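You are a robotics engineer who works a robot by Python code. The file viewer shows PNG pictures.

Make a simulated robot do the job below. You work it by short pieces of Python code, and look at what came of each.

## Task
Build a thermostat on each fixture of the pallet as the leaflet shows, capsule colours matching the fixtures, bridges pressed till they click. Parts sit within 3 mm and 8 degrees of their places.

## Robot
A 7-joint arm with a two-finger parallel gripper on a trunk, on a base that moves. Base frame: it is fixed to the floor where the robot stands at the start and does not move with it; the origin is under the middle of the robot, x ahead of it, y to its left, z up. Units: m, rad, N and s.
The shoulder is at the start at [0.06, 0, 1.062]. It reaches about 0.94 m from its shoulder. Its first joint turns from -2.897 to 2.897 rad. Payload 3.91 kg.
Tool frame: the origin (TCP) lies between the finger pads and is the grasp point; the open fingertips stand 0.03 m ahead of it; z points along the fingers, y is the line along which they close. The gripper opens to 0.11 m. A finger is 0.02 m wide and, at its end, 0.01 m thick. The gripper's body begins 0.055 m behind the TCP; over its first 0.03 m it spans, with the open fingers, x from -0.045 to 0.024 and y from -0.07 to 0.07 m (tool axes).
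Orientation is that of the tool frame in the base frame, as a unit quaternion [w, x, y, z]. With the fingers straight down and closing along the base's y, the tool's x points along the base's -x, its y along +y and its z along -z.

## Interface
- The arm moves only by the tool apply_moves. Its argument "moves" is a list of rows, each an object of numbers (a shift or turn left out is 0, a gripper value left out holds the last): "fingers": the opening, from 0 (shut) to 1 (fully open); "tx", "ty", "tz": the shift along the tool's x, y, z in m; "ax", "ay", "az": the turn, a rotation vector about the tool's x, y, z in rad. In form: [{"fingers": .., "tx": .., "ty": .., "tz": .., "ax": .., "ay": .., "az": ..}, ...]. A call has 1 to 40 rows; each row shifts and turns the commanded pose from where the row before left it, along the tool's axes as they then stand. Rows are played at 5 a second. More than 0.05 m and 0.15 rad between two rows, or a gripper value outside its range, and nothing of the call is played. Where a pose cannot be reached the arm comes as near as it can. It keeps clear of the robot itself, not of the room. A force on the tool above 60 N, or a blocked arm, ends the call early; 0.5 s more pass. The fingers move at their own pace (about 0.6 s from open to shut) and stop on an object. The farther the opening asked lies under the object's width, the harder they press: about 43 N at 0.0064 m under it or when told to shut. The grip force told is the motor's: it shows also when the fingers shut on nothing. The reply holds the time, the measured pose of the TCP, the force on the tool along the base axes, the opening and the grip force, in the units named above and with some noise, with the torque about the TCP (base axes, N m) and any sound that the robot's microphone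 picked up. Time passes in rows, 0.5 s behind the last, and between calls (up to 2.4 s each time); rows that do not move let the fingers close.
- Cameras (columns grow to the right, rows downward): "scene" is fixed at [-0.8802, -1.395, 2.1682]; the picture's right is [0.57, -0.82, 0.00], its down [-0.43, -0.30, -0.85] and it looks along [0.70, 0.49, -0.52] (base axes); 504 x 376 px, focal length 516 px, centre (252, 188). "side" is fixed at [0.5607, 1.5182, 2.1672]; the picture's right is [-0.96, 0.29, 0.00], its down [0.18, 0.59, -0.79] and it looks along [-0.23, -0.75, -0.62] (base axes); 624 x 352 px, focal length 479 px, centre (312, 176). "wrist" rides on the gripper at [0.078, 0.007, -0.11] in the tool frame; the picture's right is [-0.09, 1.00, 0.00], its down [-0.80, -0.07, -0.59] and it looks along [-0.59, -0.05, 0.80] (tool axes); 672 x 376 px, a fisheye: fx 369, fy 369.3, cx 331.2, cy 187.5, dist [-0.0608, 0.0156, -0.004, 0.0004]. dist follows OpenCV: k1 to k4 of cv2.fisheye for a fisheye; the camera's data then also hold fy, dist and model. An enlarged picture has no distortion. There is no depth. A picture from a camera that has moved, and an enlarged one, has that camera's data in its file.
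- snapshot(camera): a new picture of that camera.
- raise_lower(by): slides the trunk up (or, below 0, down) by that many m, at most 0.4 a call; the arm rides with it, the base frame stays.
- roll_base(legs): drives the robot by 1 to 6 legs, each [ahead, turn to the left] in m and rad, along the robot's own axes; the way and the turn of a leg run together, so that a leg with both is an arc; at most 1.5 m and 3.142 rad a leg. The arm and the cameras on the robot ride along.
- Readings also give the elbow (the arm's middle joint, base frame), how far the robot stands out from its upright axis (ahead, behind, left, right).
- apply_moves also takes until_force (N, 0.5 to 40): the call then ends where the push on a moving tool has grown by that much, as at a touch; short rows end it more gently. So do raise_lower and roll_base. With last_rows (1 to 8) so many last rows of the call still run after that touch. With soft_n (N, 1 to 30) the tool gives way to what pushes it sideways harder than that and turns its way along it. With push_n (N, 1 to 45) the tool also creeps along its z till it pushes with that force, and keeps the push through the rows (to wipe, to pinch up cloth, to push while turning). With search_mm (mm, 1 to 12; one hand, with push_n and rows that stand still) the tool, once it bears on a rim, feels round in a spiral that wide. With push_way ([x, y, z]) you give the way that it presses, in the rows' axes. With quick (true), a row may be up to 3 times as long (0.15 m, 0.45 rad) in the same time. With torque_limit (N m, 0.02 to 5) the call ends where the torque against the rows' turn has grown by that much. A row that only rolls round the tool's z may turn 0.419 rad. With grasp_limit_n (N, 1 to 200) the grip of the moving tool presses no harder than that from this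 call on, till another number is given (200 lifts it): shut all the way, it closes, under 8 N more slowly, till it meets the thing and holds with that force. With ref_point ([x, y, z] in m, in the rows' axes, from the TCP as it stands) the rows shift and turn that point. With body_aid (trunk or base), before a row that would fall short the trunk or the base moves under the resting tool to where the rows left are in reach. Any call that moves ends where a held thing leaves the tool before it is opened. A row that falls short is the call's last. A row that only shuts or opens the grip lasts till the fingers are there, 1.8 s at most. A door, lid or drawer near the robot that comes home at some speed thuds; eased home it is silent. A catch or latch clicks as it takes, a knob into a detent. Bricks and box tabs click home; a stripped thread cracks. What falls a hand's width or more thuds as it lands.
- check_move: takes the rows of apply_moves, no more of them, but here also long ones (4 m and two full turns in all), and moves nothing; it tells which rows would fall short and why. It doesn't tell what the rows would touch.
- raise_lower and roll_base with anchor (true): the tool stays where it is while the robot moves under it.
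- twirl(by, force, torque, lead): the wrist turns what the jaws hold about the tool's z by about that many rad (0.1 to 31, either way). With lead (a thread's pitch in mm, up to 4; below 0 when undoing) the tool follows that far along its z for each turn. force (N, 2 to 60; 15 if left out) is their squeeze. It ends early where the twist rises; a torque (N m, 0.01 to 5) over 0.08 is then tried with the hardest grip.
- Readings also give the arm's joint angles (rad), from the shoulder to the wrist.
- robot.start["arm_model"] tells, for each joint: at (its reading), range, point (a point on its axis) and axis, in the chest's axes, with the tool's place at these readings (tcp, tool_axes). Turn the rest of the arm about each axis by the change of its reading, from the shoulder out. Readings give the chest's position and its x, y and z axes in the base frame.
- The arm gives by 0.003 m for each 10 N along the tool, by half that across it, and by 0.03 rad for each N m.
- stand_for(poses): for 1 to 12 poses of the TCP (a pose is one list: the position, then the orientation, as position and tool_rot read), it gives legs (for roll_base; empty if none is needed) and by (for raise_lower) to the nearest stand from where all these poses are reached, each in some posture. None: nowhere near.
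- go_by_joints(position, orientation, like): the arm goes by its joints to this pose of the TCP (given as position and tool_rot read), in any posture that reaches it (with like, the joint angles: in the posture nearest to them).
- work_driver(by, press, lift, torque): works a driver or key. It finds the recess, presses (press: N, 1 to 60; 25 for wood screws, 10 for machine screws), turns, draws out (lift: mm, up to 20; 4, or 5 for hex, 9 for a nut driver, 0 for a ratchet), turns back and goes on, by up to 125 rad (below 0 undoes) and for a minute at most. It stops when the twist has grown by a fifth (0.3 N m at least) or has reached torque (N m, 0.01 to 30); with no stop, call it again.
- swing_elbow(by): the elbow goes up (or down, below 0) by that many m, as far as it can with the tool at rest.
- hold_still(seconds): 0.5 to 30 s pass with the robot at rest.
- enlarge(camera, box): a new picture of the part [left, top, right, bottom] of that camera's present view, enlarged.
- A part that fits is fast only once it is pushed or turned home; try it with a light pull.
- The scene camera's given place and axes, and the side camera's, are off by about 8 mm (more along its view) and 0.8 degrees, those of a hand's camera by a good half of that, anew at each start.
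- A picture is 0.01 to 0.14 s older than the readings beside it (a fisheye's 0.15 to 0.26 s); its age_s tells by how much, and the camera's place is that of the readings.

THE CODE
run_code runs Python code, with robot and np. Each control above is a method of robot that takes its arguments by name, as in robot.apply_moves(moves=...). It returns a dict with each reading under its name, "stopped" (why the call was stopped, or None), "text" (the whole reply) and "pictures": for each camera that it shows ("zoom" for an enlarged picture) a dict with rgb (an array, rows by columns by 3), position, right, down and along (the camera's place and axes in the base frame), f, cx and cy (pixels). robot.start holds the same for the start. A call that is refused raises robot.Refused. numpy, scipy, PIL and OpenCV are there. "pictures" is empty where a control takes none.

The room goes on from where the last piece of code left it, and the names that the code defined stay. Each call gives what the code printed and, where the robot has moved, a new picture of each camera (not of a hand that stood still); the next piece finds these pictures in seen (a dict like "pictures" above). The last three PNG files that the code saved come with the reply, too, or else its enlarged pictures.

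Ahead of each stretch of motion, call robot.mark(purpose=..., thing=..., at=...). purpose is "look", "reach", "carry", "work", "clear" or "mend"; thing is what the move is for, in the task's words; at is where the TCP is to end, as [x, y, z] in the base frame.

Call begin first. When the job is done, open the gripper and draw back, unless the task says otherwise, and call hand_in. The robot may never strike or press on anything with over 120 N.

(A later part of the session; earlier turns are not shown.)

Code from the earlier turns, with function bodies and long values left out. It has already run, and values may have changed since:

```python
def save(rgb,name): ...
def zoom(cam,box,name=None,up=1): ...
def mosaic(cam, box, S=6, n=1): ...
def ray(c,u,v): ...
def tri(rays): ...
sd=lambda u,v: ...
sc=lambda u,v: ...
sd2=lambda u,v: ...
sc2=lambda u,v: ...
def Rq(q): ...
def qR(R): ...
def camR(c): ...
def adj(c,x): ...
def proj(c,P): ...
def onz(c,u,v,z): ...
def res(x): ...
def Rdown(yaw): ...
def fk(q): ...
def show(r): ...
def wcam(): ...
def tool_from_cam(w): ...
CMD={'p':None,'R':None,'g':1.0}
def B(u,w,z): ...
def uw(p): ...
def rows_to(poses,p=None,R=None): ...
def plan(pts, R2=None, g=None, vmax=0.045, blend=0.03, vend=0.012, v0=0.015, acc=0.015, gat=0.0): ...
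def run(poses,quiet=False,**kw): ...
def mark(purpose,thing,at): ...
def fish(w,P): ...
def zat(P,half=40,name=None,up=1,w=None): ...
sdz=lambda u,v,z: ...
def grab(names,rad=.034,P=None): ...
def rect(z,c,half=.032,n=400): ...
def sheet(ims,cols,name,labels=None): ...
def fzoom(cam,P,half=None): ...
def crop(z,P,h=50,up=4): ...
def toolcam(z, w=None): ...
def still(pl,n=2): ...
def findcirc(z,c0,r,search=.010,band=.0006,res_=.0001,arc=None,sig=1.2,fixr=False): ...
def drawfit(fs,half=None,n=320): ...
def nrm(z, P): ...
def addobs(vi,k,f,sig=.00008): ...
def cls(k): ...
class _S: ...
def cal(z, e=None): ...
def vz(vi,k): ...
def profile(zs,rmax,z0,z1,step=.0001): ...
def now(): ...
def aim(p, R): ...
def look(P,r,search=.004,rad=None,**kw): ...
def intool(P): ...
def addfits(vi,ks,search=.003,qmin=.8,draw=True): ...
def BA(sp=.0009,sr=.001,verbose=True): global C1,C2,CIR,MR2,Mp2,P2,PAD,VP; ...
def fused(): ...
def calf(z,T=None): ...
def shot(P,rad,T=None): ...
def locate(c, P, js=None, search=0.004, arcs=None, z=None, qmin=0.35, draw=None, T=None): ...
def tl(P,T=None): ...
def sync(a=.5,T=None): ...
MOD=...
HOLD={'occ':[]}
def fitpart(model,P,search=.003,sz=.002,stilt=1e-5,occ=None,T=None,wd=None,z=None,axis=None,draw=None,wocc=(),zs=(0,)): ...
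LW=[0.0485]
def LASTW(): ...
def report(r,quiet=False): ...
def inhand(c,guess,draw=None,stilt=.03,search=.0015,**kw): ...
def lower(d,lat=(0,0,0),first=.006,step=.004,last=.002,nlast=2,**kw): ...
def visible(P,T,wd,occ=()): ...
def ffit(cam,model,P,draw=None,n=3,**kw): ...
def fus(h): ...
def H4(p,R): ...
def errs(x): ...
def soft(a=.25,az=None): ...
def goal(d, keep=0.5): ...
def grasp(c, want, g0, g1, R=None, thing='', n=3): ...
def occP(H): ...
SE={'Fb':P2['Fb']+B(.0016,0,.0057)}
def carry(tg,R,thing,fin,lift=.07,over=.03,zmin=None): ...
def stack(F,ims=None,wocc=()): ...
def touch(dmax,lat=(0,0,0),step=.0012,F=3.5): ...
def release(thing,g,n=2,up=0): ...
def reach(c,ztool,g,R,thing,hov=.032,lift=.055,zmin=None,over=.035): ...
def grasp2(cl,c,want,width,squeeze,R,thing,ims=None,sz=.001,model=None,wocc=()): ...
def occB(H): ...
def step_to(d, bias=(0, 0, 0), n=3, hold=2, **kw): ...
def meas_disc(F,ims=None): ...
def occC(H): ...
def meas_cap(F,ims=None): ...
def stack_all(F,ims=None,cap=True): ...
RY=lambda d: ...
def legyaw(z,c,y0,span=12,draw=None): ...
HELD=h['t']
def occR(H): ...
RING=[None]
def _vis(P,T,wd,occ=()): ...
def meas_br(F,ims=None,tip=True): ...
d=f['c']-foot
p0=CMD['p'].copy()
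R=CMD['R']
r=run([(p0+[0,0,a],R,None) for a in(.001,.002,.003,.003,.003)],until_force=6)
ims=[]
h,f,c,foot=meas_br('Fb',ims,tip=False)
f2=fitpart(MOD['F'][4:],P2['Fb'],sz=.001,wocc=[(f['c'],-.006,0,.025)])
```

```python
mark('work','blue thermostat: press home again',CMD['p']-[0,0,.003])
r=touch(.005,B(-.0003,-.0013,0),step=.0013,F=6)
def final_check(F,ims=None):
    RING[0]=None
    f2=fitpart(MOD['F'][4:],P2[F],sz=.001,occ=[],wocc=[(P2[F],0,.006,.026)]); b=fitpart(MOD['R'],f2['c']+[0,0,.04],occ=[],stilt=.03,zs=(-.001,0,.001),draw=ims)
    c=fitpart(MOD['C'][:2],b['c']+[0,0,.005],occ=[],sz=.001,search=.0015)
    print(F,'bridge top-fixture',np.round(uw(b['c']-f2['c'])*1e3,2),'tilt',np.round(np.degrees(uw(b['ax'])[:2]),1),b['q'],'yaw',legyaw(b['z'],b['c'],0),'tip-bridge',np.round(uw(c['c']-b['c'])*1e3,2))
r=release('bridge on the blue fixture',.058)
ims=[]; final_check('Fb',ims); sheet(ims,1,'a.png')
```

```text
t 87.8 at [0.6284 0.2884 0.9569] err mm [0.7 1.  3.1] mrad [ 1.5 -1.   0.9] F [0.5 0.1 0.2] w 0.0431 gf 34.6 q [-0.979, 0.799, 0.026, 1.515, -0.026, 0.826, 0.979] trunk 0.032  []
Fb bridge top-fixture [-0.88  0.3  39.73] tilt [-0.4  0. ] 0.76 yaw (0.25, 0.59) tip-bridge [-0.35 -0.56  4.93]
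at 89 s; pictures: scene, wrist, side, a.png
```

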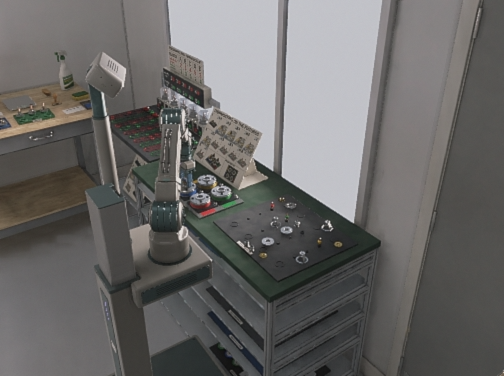

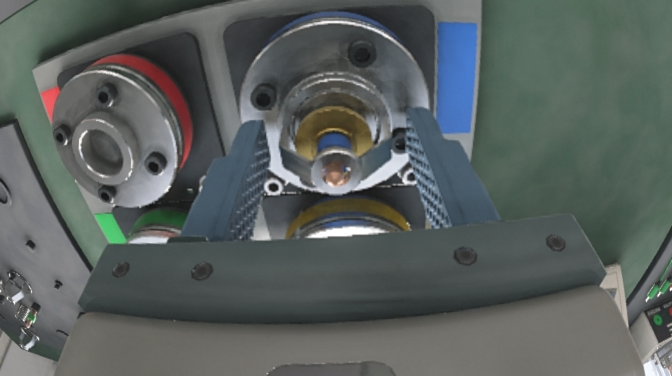

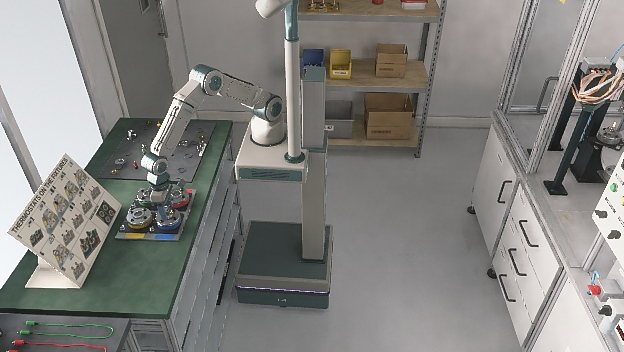

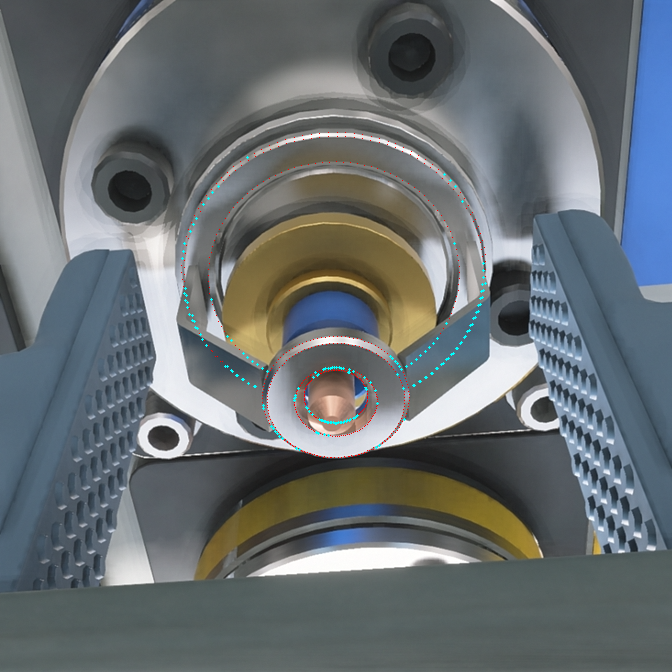

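```python
def tri2(a,b): return tri([(C2['side']['position'],ray(C2['side'],*sd(*a))),(C2['scene']['position'],ray(C2['scene'],*sc(*b)))])[0]
PEG=[tri2(a,b) for a,b in(((586,535),(453,207)),((663,394),(583,312)),((738,261),(724,423)),((805,139),(874,544)))]
G4=tri2((932,146),(761,595)); print([uw(p) for p in PEG],uw(G4),uw(tri2((868,270),(612,471))),uw(P2['G3']))
OB={'peg%d'%i:(p,.0062,p[2]) for i,p in enumerate(PEG)}
OB.update({k:(P2[k],.0064,P2[k][2]) for k in('G1','G2','G3')}); OB['G4']=(G4,.0064,G4[2])
for k in('S1','S3','S4'): OB[k]=(P2[k],.025,.8847)
for k in('B1','B3','B4'): OB[k]=(P2[k],.0155,.879)
for k in('P2','P3','P4'): OB[k]=(P2[k],.0098,.8914)
for k in('R2','R3','R4'): OB[k]=(P2[k],.0234,.9026)
for k in('red','green','yellow'): OB[k]=(P2[k],.007,.908)
OB['Fb']=(P2['Fb'],.025,.963)
for k in('Fy','Fg','Fr'): OB[k]=(P2[k],.045,.917)
def clear(p,R,wd,skip=(),foot=None):
    out=[]
    for k,(c,r_,zt) in OB.items():
        if k in skip: continue
        t=R.T@(np.r_[c[:2],p[2]]-p); dz=p[2]-.03-zt; th_=.011 if dz>-.017 else .017
        dh=np.hypot(max(abs(t[0])-.0105,0),max(abs(t[1])-wd/2-th_,wd/2-abs(t[1]),0))-r_; d=max(dh,dz)
        if foot: d=min(d,max(np.hypot(t[0],t[1])-r_-foot[1],p[2]-foot[0]-zt))
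        out.append((round(d*1e3,1),k))
    return sorted(out)[:2]
for k,zt,wd in(('S1',.0205,.062),('S3',.0205,.062),('S4',.0205,.062)):
    print(k,[(y,clear(P2[k]+[0,0,zt],RY(y),wd,[k])[0]) for y in(-30,-20,-10,0,10,20,30)])
def route(pl,wd,skip,foot=None):
    P=[CMD['p']]+[a[0] for a in pl]; w_=min(clear(P[i]*(1-t)+P[i+1]*t,pl[i][1],wd,skip,foot)[0] for i in range(len(pl)) for t in(.33,.66,1)); print('route clearance',w_); assert w_[0]>3.5
def reach(c,ztool,g,R,thing,src,dst,hov=.032,lift=.06,over=.035,ztr=1.01):
    p=CMD['p']; fin=c+[0,0,ztool]; tg=fin+[0,0,hov]; mark('reach',thing,fin)
    pl=plan([np.r_[p[:2],max(p[2]+lift,ztr)],np.r_[tg[:2],max(tg[2]+over,.99)],tg],R,g=g/.11,gat=.15,blend=.033,vend=.006,v0=.012,acc=.012)
    route(pl,g,[src,dst]); return run(still(pl,3))
def carry(tg,R,thing,fin,src,dst,foot,lift=.07,over=.028):
    p=CMD['p']; zt=tg[2]+over; mark('carry',thing,fin)
    if dst=='Fy': zt=max(zt,OB['Fg'][2]+foot[0]+.028)
    pl=plan([np.r_[p[:2],max(p[2]+lift,zt-.01)],np.r_[tg[:2],zt],tg],R,blend=.04,vend=.005,v0=.012,acc=.012)
    route(pl,LW[0],[src,dst],foot); return run(still(pl,3))
soft(.25,.6)
r=reach(P2['S1'],.0205,.062,RY(10),'seat for the yellow fixture','Fb','S1',lift=.075)
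ims=[]; f=fitpart(MOD['S'],P2['S1'],draw=ims,sz=.001); print(uw(f['c']),f['q'],uw(f['c']-P2['S1'])*1e3); sheet(ims,1,'a.png')
```

```text
[array([ 0.8114, -0.0588,  0.8752]), array([ 0.8094, -0.1683,  0.8746]), array([ 0.8066, -0.2791,  0.8753]), array([ 0.8042, -0.3892,  0.8751])] [ 0.7398 -0.3873  0.8742] [ 0.7425 -0.2765  0.8738] [ 0.7422 -0.2771  0.875 ]
S1 [(-30, (15.2, 'B1')), (-20, (12.9, 'B1')), (-10, (13.6, 'B1')), (0, (13.9, 'B1')), (10, (12.8, 'B1')), (20, (14.3, 'B1')), (30, (18.5, 'B1'))]
S3 [(-30, (-0.7, 'peg2')), (-20, (-0.7, 'peg2')), (-10, (-0.7, 'peg2')), (0, (-0.7, 'peg2')), (10, (1.6, 'R2')), (20, (2.6, 'R2')), (30, (7.4, 'R2'))]
S4 [(-30, (30.4, 'B3')), (-20, (30.3, 'G3')), (-10, (24.7, 'G3')), (0, (19.0, 'G3')), (10, (13.4, 'G3')), (20, (7.7, 'G3')), (30, (1.3, 'G3'))]
route clearance (27.6, 'B1')
t 92.6 at [ 0.9572 -0.0933  0.9363] err mm [-0.4 -0.6 -0.3] mrad [-3.4  0.3 -5. ] F [-0.1  0.3  0.4] w 0.0624 gf 0.0 q [-0.162, 1.054, 0.038, 1.052, -0.042, 1.037, -0.003] trunk 0.032  ['mean force: [0.06, -0.36, 0.09]']
[ 0.958  -0.093   0.8838] 0.9 [ 0.4402 -0.3314 -0.2303]
at 93 s; pictures: scene, wrist, side, a.png
```

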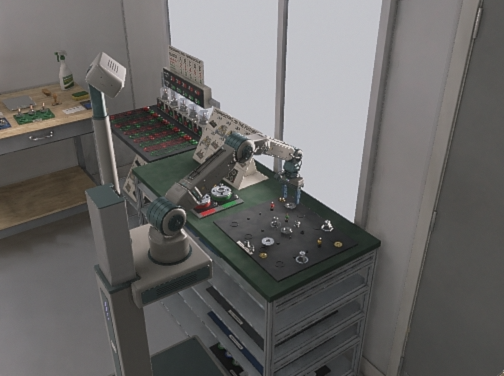

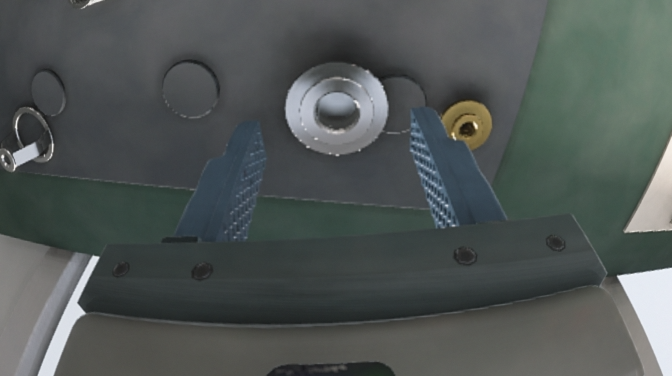

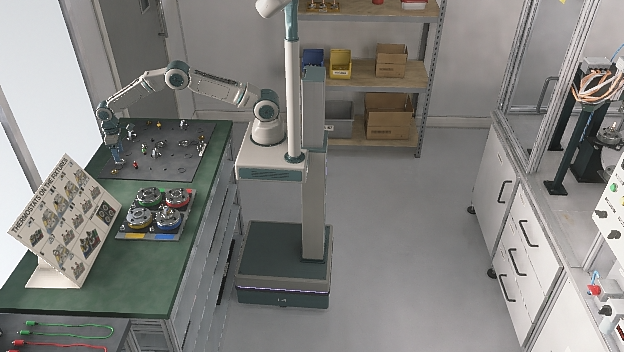

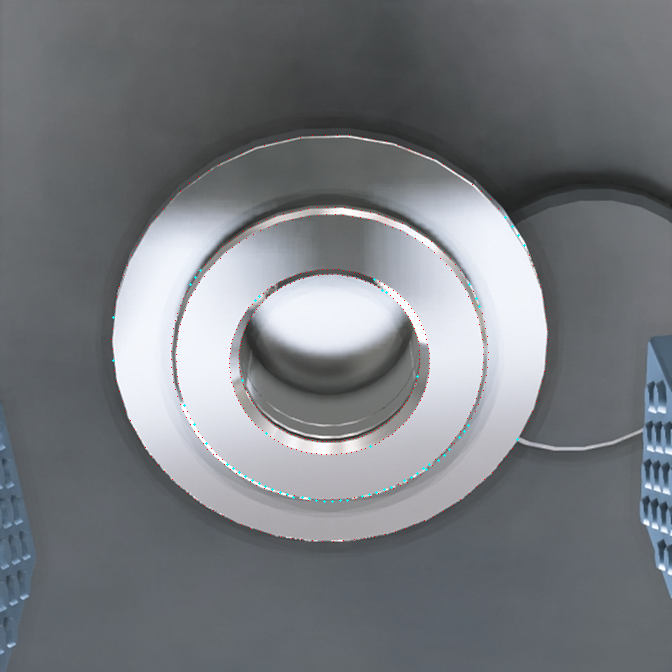

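```python
LF=[tri([(C2['side']['position'],ray(C2['side'],a[0]/8,150+a[1]/8)),(C2['scene']['position'],ray(C2['scene'],*b))])[0] for a,b in(((524,22),(190+1092/15,105+425/15)),((975,443),(190+722/15,128+920/15)))]
print('leaflet top/bottom right',uw(LF[0]),uw(LF[1]))
assert uw(LF[1])[0]>.85 and uw(LF[1])[1]>.15
def occS(H): return [(H[0],H[1],H[2],H[2]+.0027,.018),(H[0],H[1],H[2]+.0027,H[2]+.006,.025),(H[0],H[1],H[2]+.006,H[2]+.0197,.0146)]
NAME={'Fy':'yellow','Fg':'green','Fr':'red','Fb':'blue'}
def meas_seat(F,ims=None):
    h=inhand('S',HELD,ims); f=fitpart(MOD['F'],P2[F],draw=ims,zs=(-.001,0,.001),sz=.001); d=h['c']-h['ax']*.006-f['c']; print('flange-ring',np.round(uw(d)*1e3,2),f['q'],f['n'],uw(f['c'])); return d
def pick_seat(k,F,f,yaw,want=.0205):
    global HELD
    ims=[]; g=grasp2('S',f['c'],np.array([0,0,want]),.050,.0058,RY(yaw),'seat for the %s fixture'%NAME[F],ims)
    h=inhand('S',g,ims); HELD=h['t']; assert np.abs(h['tax'][:2]).max()<.06 and h['q']>.6
    HOLD['occ']=occS(HELD); OB.pop(k); soft(); R=RY(min(max(yaw,10),30))
    tg=P2[F]+[0,0,.0195+.010]-R@HELD
    r=carry(tg,R,'seat for the %s fixture'%NAME[F],tg-[0,0,.024],k,F,(.041,.015))
    d=meas_seat(F,ims); sheet(ims[2:],2,'a.png'); return d
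d=pick_seat('S1','Fy',f,10)
```

```text
leaflet top/bottom right [1.0049 0.1895 1.1237] [0.8558 0.1854 0.8641]
t 94.1 at [ 0.9576 -0.0926  0.9051] err mm [-0.5  0.2  0.6] mrad [-4.1  0.2 -3.6] F [-0.2 -0.5 -0.7] w 0.0624 gf 0.2 q [-0.164, 1.105, 0.037, 1.044, -0.044, 0.995, -0.002] trunk 0.032  ['mean force: [0.35, -0.07, 0.07]']
before closing [0.6  0.72 0.42] 0.94
t 95.5 at [ 0.9557 -0.092   0.9049] err mm [-1.9  0.2  0.7] mrad [ 2.2 -1.9 -4. ] F [ 0.1 -0.4  0.3] w 0.0481 gf 24.9 q [-0.161, 1.1, 0.04, 1.058, -0.04, 0.983, -0.005] trunk 0.032  ['mean force: [0.0, 0.3, 0.15]']
in hand [-0.1  -0.01 20.36] tilt deg [-0.1  0.3] 0.92 578
route clearance (19.1, 'B1')
t 99.2 at [0.742  0.2887 0.9664] err mm [ 0.2 -0.4 -0.4] mrad [ 3.3 -3.6 -4.2] F [ 0.2 -0.  -0.5] w 0.0481 gf 25.3 q [-0.831, 0.965, 0.044, 1.141, -0.042, 1.031, 0.67] trunk 0.032  ['mean force: [0.06, -0.07, -0.47]']
in hand [-0.16 -0.   20.42] tilt deg [-0.1  0.1] 0.88 578
flange-ring [ 1.15  0.69 22.75] 0.96 207 [0.7411 0.2881 0.9172]
at 99 s; pictures: scene, wrist, side, a.png
```

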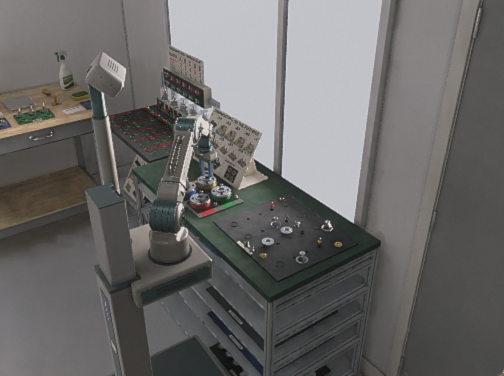

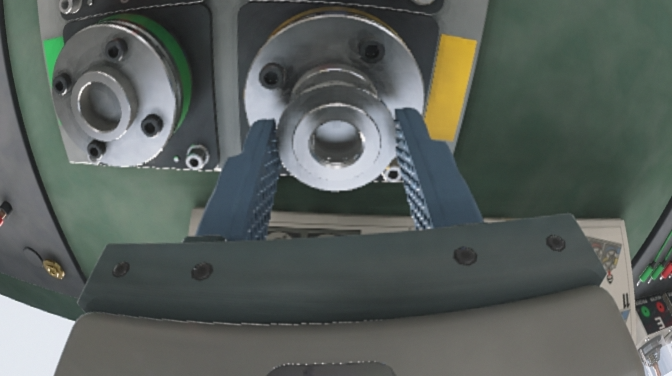

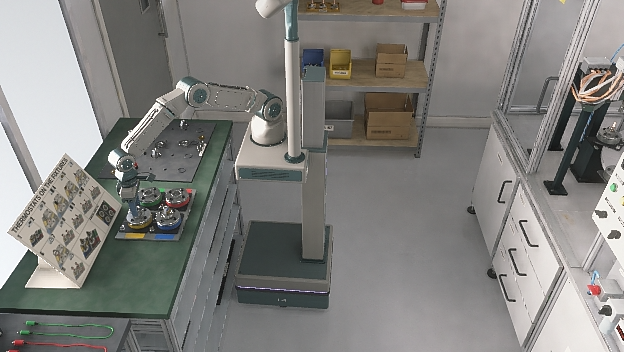

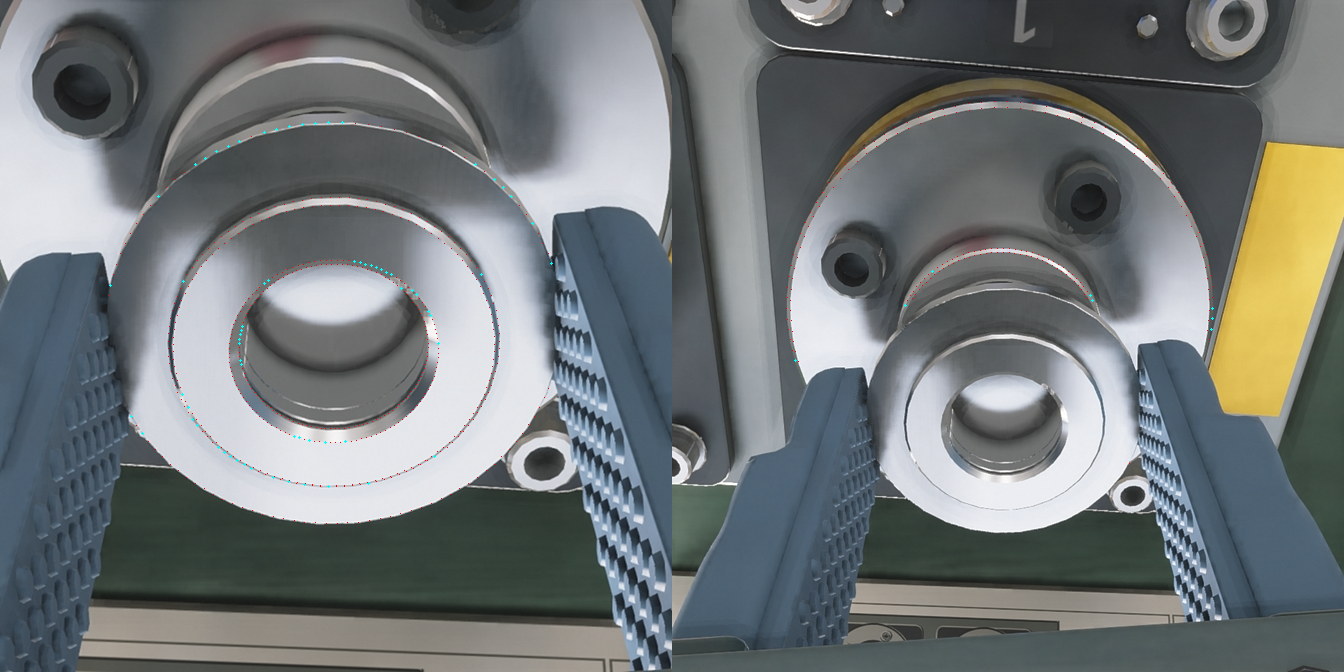

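```python
def touch(dmax,lat=(0,0,0),step=.0012,F=3.5,first=0):
    p=CMD['p']+np.r_[lat[0],lat[1],0]; R=CMD['R']; n=int(np.ceil((dmax-first)/step))
    ds=([first] if first>0 else [])+[first+(dmax-first)*(i+1)/n for i in range(n)]
    r=run([(p-[0,0,a],R,None) for a in ds],until_force=F)
    if r['stopped'] or fused()[0][2]-CMD['p'][2]>.002: CMD['p'][2]=fused()[0][2]-.0012
    return r
def put_seat(F,d):
    soft(); r=step_to(-d*[.9,.9,1]+[0,0,.005],n=5,until_force=5); assert not r['stopped']
    ims=[]; d=meas_seat(F,ims); assert np.hypot(*d[:2])<.0026
    r=touch(d[2]+.0025,-d*.8,first=max(0,d[2]-.003))
    d=meas_seat(F,ims); assert d[2]<.0015
    r=release('seat on the %s fixture'%NAME[F],.060)
    f2=fitpart(MOD['F'][4:],P2[F],sz=.001,wocc=[(P2[F],0,.006,.026)]); h=fitpart(MOD['S'],f2['c']+[0,0,.0057],stilt=.03,draw=ims,zs=(-.001,0,.001))
    e=h['c']-f2['c']; print('seat on fixture',np.round(uw(e)*1e3,2),np.round(np.degrees(uw(h['ax'])[:2]),1),h['q'],uw(h['c']))
    SE[F]=h['c']*.5+.5*(P2[F]+np.r_[e[:2],.0057]); OB[F]=(P2[F],.045,.923); sheet(ims[-2:],2,'a.png'); soft(.25,.4)
put_seat('Fy',d)
```

```text
t 100.8 at [0.7409 0.2884 0.9486] err mm [ 0.1  0.1 -0.3] mrad [ 2.2 -2.7 -2.2] F [ 0.  -0.6 -0.3] w 0.0481 gf 24.9 q [-0.833, 0.986, 0.044, 1.155, -0.044, 0.997, 0.672] trunk 0.032  ['mean force: [0.07, -0.62, -0.45]']
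in hand [-0.12  0.03 20.26] tilt deg [-0.3  0.2] 0.85 578
flange-ring [-0.83  0.32  5.08] 0.97 178 [0.7419 0.2882 0.9173]
t 102.8 at [0.7415 0.2873 0.9437] err mm [ 0.1 -0.8  2.3] mrad [ 1.9 -3.6 -3.9] F [-0.3  0.1  0.9] w 0.0481 gf 25.0 q [-0.831, 0.995, 0.042, 1.154, -0.044, 0.99, 0.672] trunk 0.032 stopped in row 6: the force on the tool changed by as much as was asked; the commanded pose now lies on the row's line, as far along as the tool got ["stopped in row 6: the force on the tool changed by as much as was asked; the commanded pose now lies on the row's line, as far along as the tool got"]
in hand [-0.05 -0.   20.27] tilt deg [-0.4  0.1] 0.89 578
flange-ring [ 0.05 -0.03 -0.31] 0.98 176 [0.7416 0.2874 0.9177]
seat on fixture [-0.03 -0.14  5.61] [-0.  -0.1] 0.88 [0.7421 0.2883 0.9234]
at 104 s; pictures: scene, wrist, side, a.png
```

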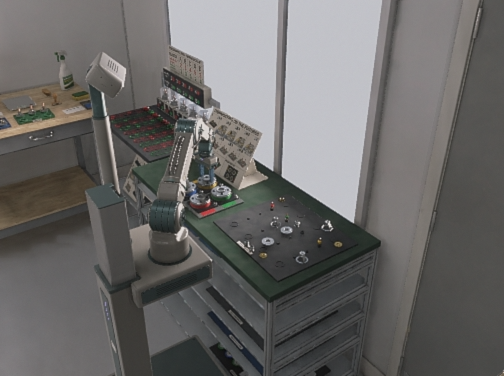

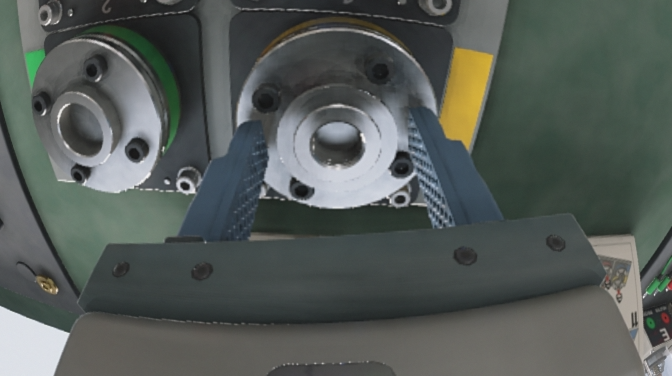

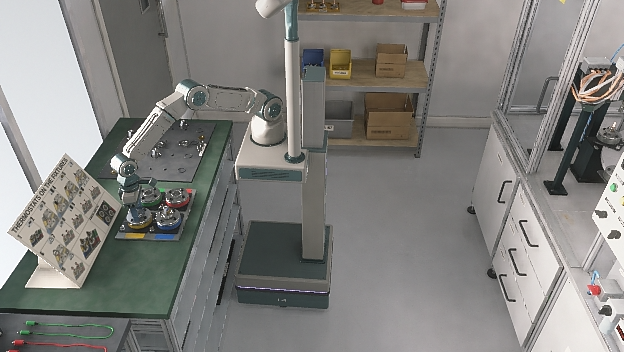

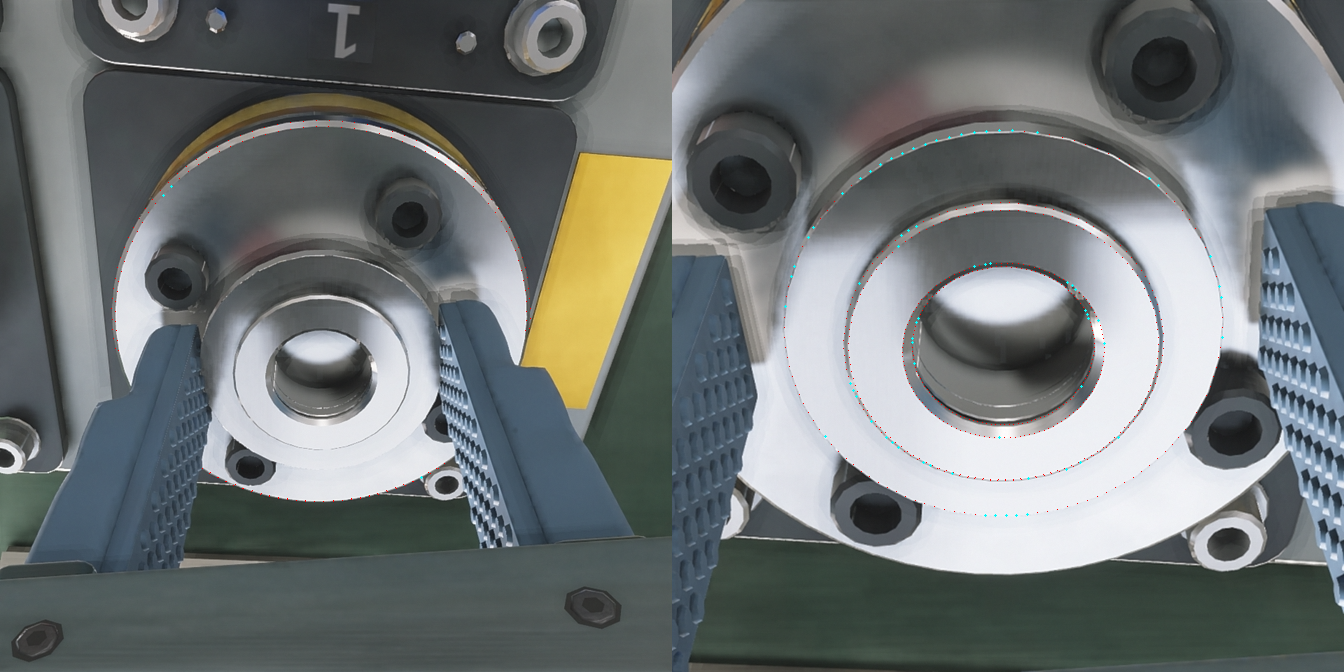

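```python
r=reach(P2['S3'],.0205,.062,RY(30),'seat for the green fixture','Fy','S3',hov=.042,ztr=1.0)
f=fitpart(MOD['S'],P2['S3'],sz=.001); print(uw(f['c']),f['q'],uw(f['c']-P2['S3'])*1e3); assert f['q']>.6 and np.linalg.norm(f['c']-P2['S3'])<.003
d=pick_seat('S3','Fg',f,30)
```

```text
route clearance (14.0, 'R2')
t 107.6 at [ 0.8197 -0.2357  0.9473] err mm [-0.5 -0.2  0.7] mrad [-3.1  3.3 -1.8] F [-0.4 -0.4  0.5] w 0.0625 gf 0.1 q [0.122, 0.709, 0.096, 1.742, -0.103, 0.698, -0.527] trunk 0.032  ['mean force: [-0.13, 0.09, -0.08]']
[ 0.8198 -0.2357  0.8842] 0.96 [-0.4087 -0.1449  0.1678]
t 108.9 at [ 0.8204 -0.2347  0.905 ] err mm [0.4 0.9 0.5] mrad [-3.3  2.4 -2.9] F [0.6 0.6 0.3] w 0.0625 gf 0.0 q [0.113, 0.789, 0.087, 1.738, -0.112, 0.621, -0.517] trunk 0.032  ['mean force: [0.45, -0.1, -0.64]']
before closing [ 1.52 -0.35  0.19] 0.94
t 110.5 at [ 0.82   -0.2358  0.9045] err mm [0.6 0.5 0.2] mrad [-2.5  2.2 -2.7] F [-0.1  0.5 -0.5] w 0.0488 gf 25.7 q [0.117, 0.789, 0.087, 1.742, -0.112, 0.618, -0.52] trunk 0.032  ['mean force: [-0.03, -0.01, 0.15]']
in hand [ 0.1  -0.1  19.68] tilt deg [ 0.2 -0.8] 0.95 582
route clearance (12.2, 'R2')
t 114.2 at [0.7442 0.1605 0.9681] err mm [ 1.9 -0.5  2. ] mrad [ 2.5 -2.3 -2. ] F [-0.4  0.6  0. ] w 0.0488 gf 25.7 q [-0.613, 0.757, 0.124, 1.567, -0.117, 0.82, 0.225] trunk 0.032  ['mean force: [0.02, 0.28, -0.35]']
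in hand [ 0.03 -0.06 19.74] tilt deg [ 0.2 -0.9] 0.88 586
flange-ring [ 2.29  0.47 23.9 ] 0.93 261 [0.7419 0.1601 0.9184]
at 114 s; pictures: scene, wrist, side, a.png
```

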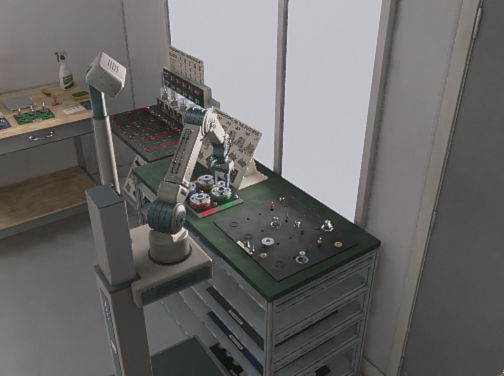

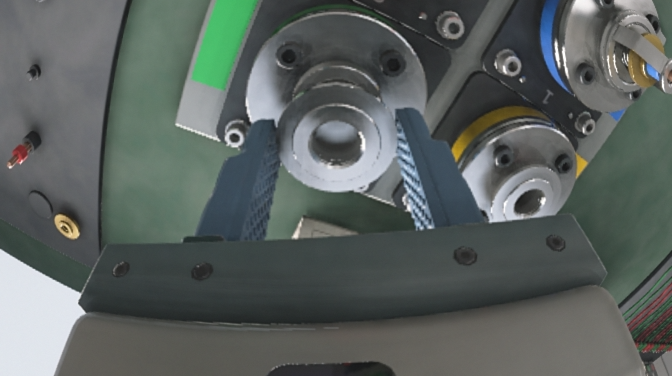

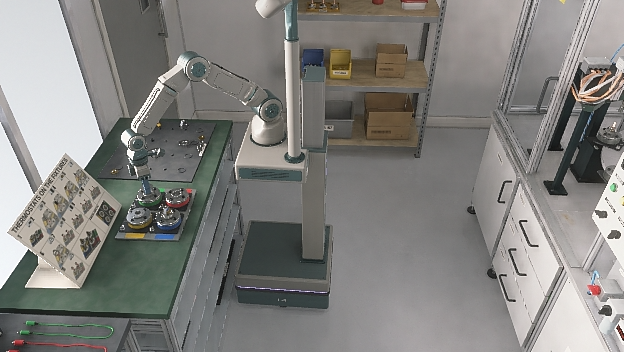

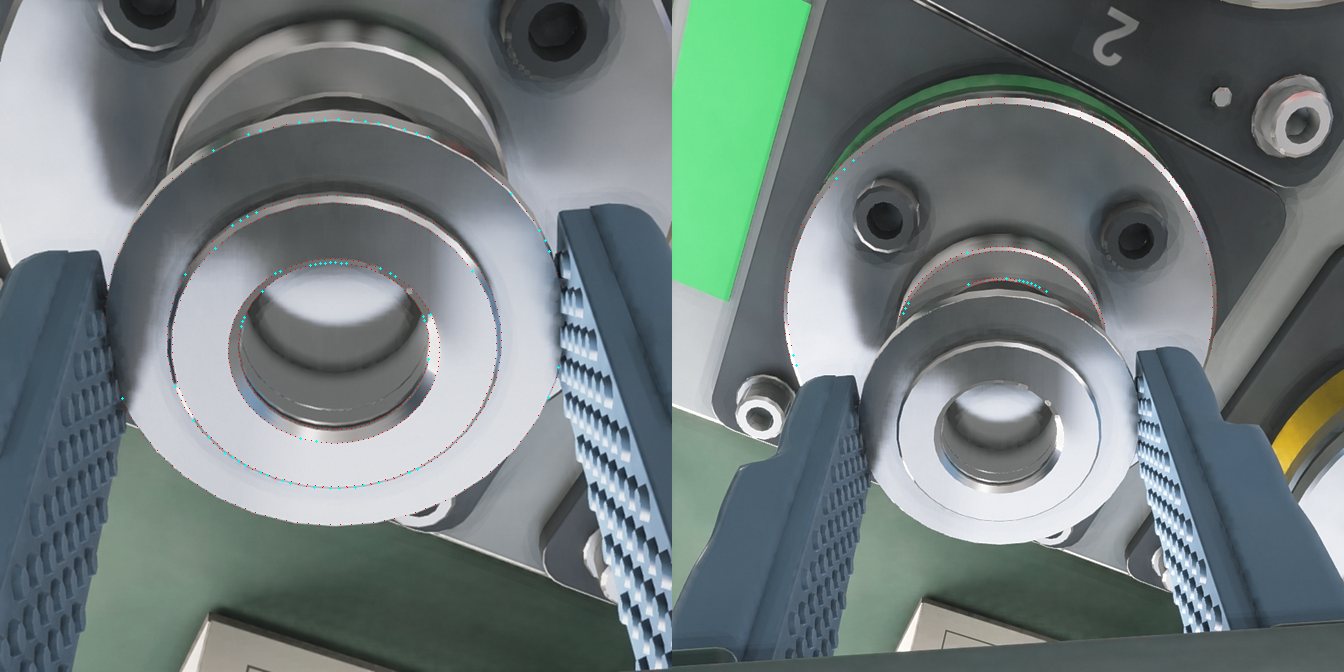

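```python
def step_to(d,bias=(0,0,0),n=3,hold=2,keep=1,**kw):
    p0=CMD['p'].copy(); R=CMD['R']; d=np.array(d)+bias; d[:2]+=(1-keep)*(fused()[0]-p0)[:2]; t=np.arange(1,n+1)/n; fz=.5*(1-(1-t)**2)+.5*t*t*(3-2*t)
    pl=[(p0+np.r_[d[:2]*min(1,a/.4),d[2]*a],R,None) for a in fz]
    return run(pl+[pl[-1]]*hold,**kw)
def put_seat(F,d):
    soft(); r=step_to(-d*[.9,.9,1]+[0,0,.005],n=5,until_force=5,keep=.65); assert not r['stopped']
    ims=[]; d=meas_seat(F,ims); assert np.hypot(*d[:2])<.0026
    r=touch(d[2]+.0025,-d*.8,first=max(0,d[2]-.003))
    d=meas_seat(F,ims); assert d[2]<.0015
    r=release('seat on the %s fixture'%NAME[F],.060)
    f2=fitpart(MOD['F'][4:],P2[F],sz=.001,wocc=[(P2[F],0,.006,.026)]); h=fitpart(MOD['S'],f2['c']+[0,0,.0057],stilt=.03,draw=ims,zs=(-.001,0,.001))
    e=h['c']-f2['c']; print('seat on fixture',np.round(uw(e)*1e3,2),np.round(np.degrees(uw(h['ax'])[:2]),1),h['q'],uw(h['c']))
    SE[F]=h['c']*.5+.5*(P2[F]+np.r_[e[:2],.0057]); OB[F]=(P2[F],.045,.923); sheet(ims[-2:],2,'a.png'); soft(.25,.4)
put_seat('Fg',d)
```

```text
t 115.8 at [0.7403 0.1602 0.9474] err mm [-0.9 -0.1 -0.3] mrad [ 0.3 -0.5 -2.2] F [-0.6  0.5 -0.5] w 0.0488 gf 26.4 q [-0.618, 0.784, 0.12, 1.587, -0.12, 0.778, 0.232] trunk 0.032  ['mean force: [-0.08, 0.34, -0.16]']
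in hand [ 0.08 -0.06 19.58] tilt deg [ 0.1 -0.9] 0.9 586
flange-ring [-1.62  0.2   4.5 ] 0.94 178 [0.7418 0.16   0.9173]
t 117.7 at [0.7428 0.1598 0.9436] err mm [ 0.3 -0.4  3. ] mrad [ 1.6 -1.  -2.4] F [0.4 0.4 0.7] w 0.0488 gf 26.0 q [-0.616, 0.794, 0.119, 1.58, -0.122, 0.773, 0.23] trunk 0.032 stopped in row 6: the force on the tool changed by as much as was asked; the commanded pose now lies on the row's line, as far along as the tool got ["stopped in row 6: the force on the tool changed by as much as was asked; the commanded pose now lies on the row's line, as far along as the tool got"]
in hand [ 0.06 -0.05 19.63] tilt deg [ 0.  -0.8] 0.91 586
flange-ring [ 1.01 -0.    0.04] 0.96 177 [0.7417 0.1598 0.918 ]
seat on fixture [ 0.78 -0.06  5.76] [-0. -0.] 0.87 [0.7429 0.1599 0.9236]
at 118 s; pictures: scene, wrist, side, a.png
```

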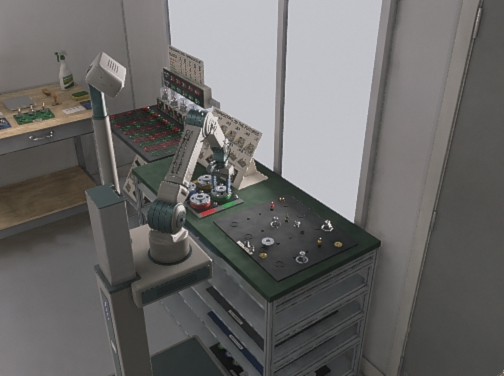

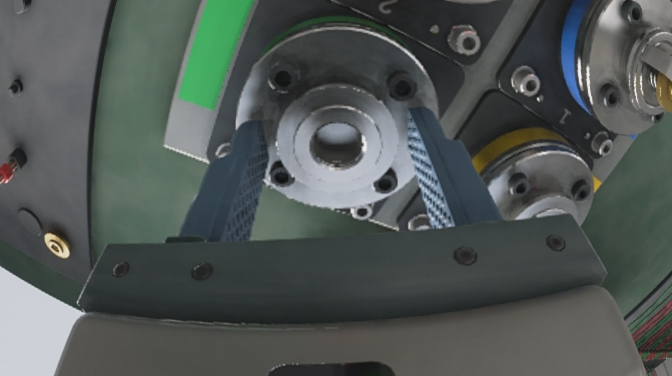

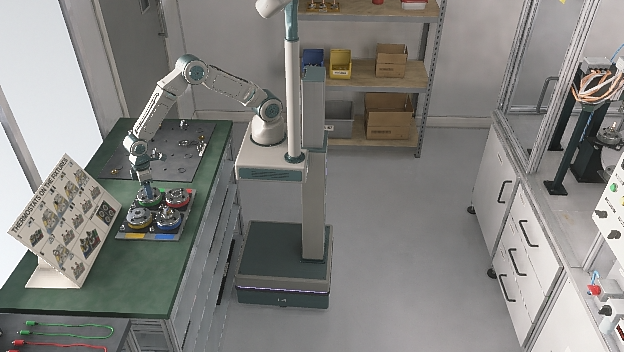

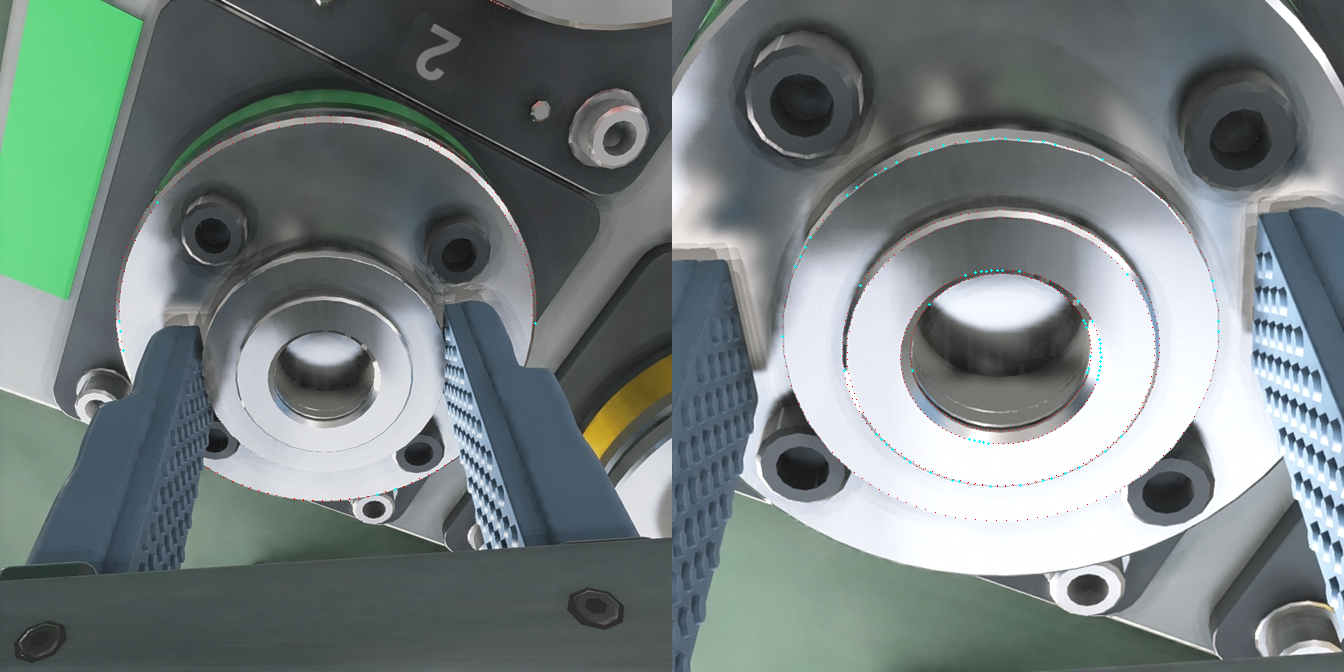

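```python
r=reach(P2['S4'],.0205,.062,RY(10),'seat for the red fixture','Fg','S4',ztr=1.0)
f=fitpart(MOD['S'],P2['S4'],sz=.001); print(uw(f['c']),f['q'],uw(f['c']-P2['S4'])*1e3); assert f['q']>.6 and np.linalg.norm(f['c']-P2['S4'])<.003
d=pick_seat('S4','Fr',f,10)
```

```text
route clearance (31.6, 'G3')
t 122.1 at [ 0.7072 -0.253   0.9359] err mm [ 0.  -0.1 -0.7] mrad [0.9 0.2 4.2] F [-0.3  0.1  0.1] w 0.0619 gf 0.1 q [0.124, 0.545, 0.007, 2.138, -0.005, 0.459, -0.328] trunk 0.032  ['mean force: [0.1, 0.0, 0.04]']
[ 0.7066 -0.2526  0.8835] 0.97 [-0.613   0.3307 -0.535 ]
t 123.4 at [ 0.7052 -0.2526  0.9041] err mm [-1.4 -0.  -0.2] mrad [-0.2  0.4  4.1] F [ 0.3 -0.1 -0.4] w 0.0619 gf 0.1 q [0.122, 0.62, 0.005, 2.142, -0.007, 0.382, -0.325] trunk 0.032  ['mean force: [0.2, -0.14, -0.46]']
before closing [-0.53 -1.   -0.07] 0.94
t 124.8 at [ 0.7061 -0.2534  0.9049] err mm [-0.9  0.   0.6] mrad [0.4 0.2 2.8] F [-0.   0.3 -0.3] w 0.049 gf 25.0 q [0.124, 0.618, 0.005, 2.138, -0.007, 0.386, -0.326] trunk 0.032  ['mean force: [-0.06, 0.15, 0.31]']
in hand [-0.45  0.04 21.16] tilt deg [-0.  1.] 0.95 583
route clearance (13.8, 'G3')
t 128.5 at [0.6287 0.1619 0.9688] err mm [1.3 1.9 1.2] mrad [ 0.8 -0.1  4.4] F [ 0.   0.  -0.2] w 0.049 gf 24.9 q [-0.787, 0.586, 0.073, 1.902, -0.065, 0.654, 0.686] trunk 0.032  ['mean force: [-0.12, -0.31, -0.25]']
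in hand [-0.56  0.05 21.24] tilt deg [0.2 1. ] 0.89 586
flange-ring [ 0.91  1.82 23.71] 0.89 249 [0.6284 0.1601 0.9178]
at 129 s; pictures: scene, wrist, side, a.png
```

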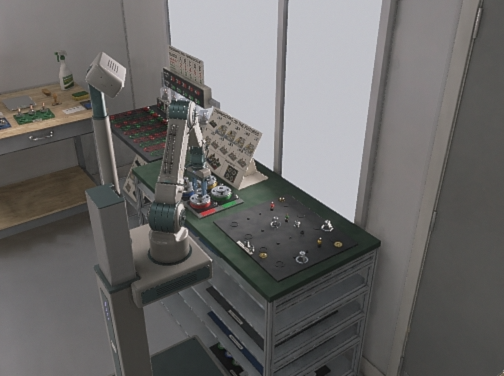

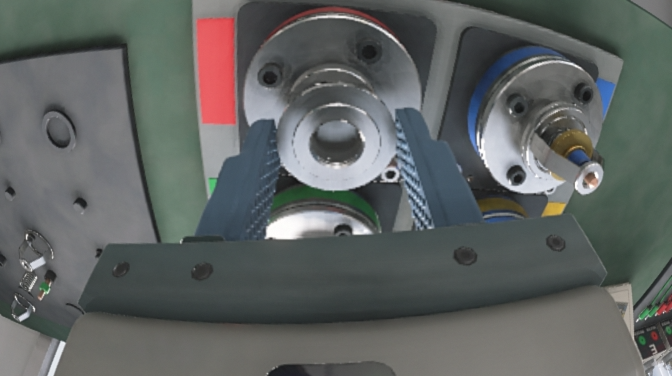

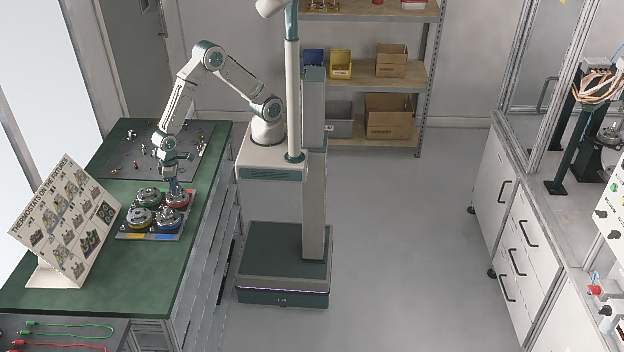

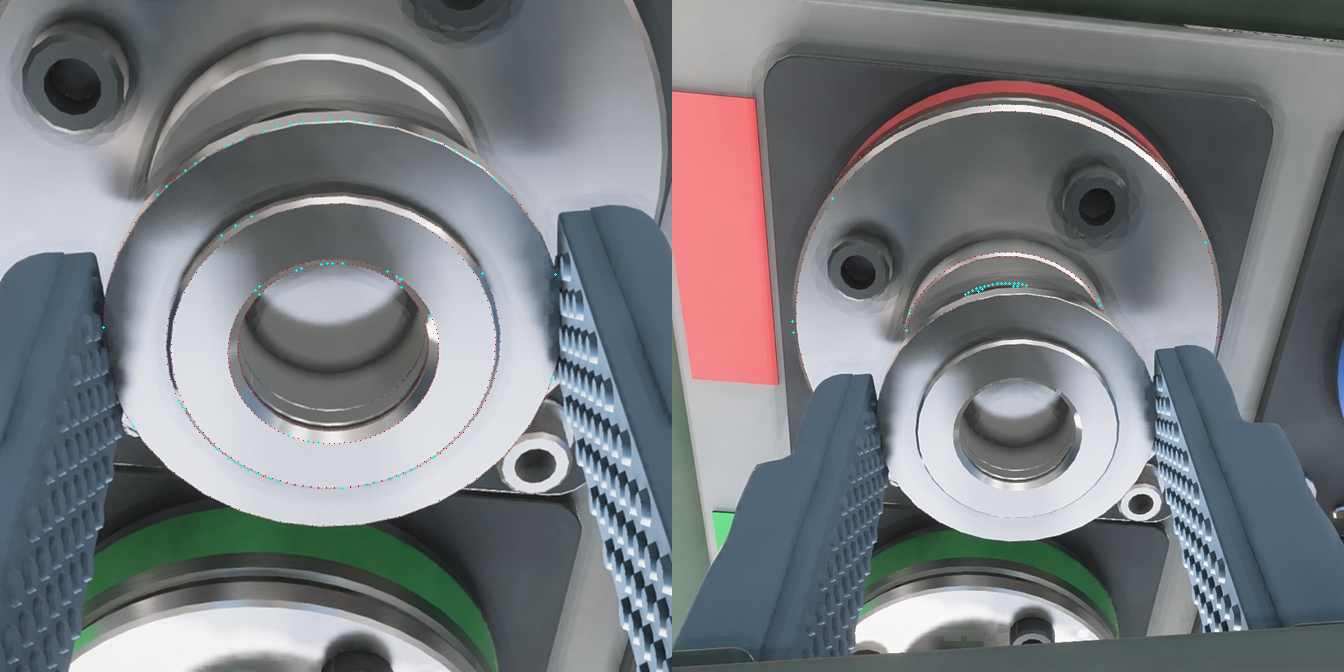

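```python
def put_seat(F,d):
    soft(); r=step_to(-d*[.75,.75,1]+[0,0,.005],n=5,until_force=5,keep=.7); assert not r['stopped']
    ims=[]; d=meas_seat(F,ims); assert np.hypot(*d[:2])<.0026
    r=touch(d[2]+.0025,-d*.6,first=max(0,d[2]-.003))
    d=meas_seat(F,ims); assert d[2]<.0015
    r=release('seat on the %s fixture'%NAME[F],.060)
    f2=fitpart(MOD['F'][4:],P2[F],sz=.001,wocc=[(P2[F],0,.006,.026)]); h=fitpart(MOD['S'],f2['c']+[0,0,.0057],stilt=.03,draw=ims,zs=(-.001,0,.001))
    e=h['c']-f2['c']; print('seat on fixture',np.round(uw(e)*1e3,2),np.round(np.degrees(uw(h['ax'])[:2]),1),h['q'],uw(h['c']))
    SE[F]=h['c']*.5+.5*(P2[F]+np.r_[e[:2],.0057]); OB[F]=(P2[F],.045,.923); sheet(ims[-2:],2,'a.png'); soft(.25,.4)
put_seat('Fr',d)
for k in('P2','P3','P4'): print(k,[(y,clear(P2[k]+[0,0,.0222],RY(y),.028,[k])[0]) for y in(-30,-15,0,15,30)])
```

```text
t 130.1 at [0.6277 0.1594 0.9495] err mm [ 0.3 -0.1  0.4] mrad [1.2 0.4 4.7] F [-0.2  0.3 -0.3] w 0.049 gf 25.2 q [-0.789, 0.62, 0.07, 1.915, -0.07, 0.607, 0.688] trunk 0.032  ['mean force: [-0.34, -0.13, -0.77]']
in hand [-0.48  0.06 21.11] tilt deg [-0.1  1.2] 0.91 586
flange-ring [ 0.2  -0.62  4.07] 0.98 179 [0.6279 0.1601 0.9184]
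t 131.9 at [0.6269 0.1596 0.9444] err mm [-0.4 -0.3  1.8] mrad [0.5 0.2 4.4] F [ 0.3 -0.1  1. ] w 0.049 gf 25.2 q [-0.791, 0.63, 0.068, 1.915, -0.07, 0.599, 0.688] trunk 0.032 stopped in row 6: the force on the tool changed by as much as was asked; the commanded pose now lies on the row's line, as far along as the tool got ["stopped in row 6: the force on the tool changed by as much as was asked; the commanded pose now lies on the row's line, as far along as the tool got"]
in hand [-0.4   0.07 20.94] tilt deg [-0.3  1.1] 0.9 586
flange-ring [ 0.04 -0.16  0.18] 0.95 176 [0.6272 0.1598 0.9173]
seat on fixture [ 0.17 -0.27  5.66] [-0.  0.] 0.89 [0.6286 0.16   0.923 ]
P2 [(-30, (21.8, 'green')), (-15, (16.0, 'green')), (0, (14.7, 'green')), (15, (16.3, 'green')), (30, (14.7, 'green'))]
P3 [(-30, (1.7, 'P4')), (-15, (2.4, 'P4')), (0, (3.4, 'P4')), (15, (1.8, 'P4')), (30, (2.4, 'P4'))]
P4 [(-30, (1.7, 'P3')), (-15, (2.4, 'P3')), (0, (3.4, 'P3')), (15, (1.8, 'P3')), (30, (2.4, 'P3'))]
at 133 s; pictures: scene, wrist, side, a.png
```

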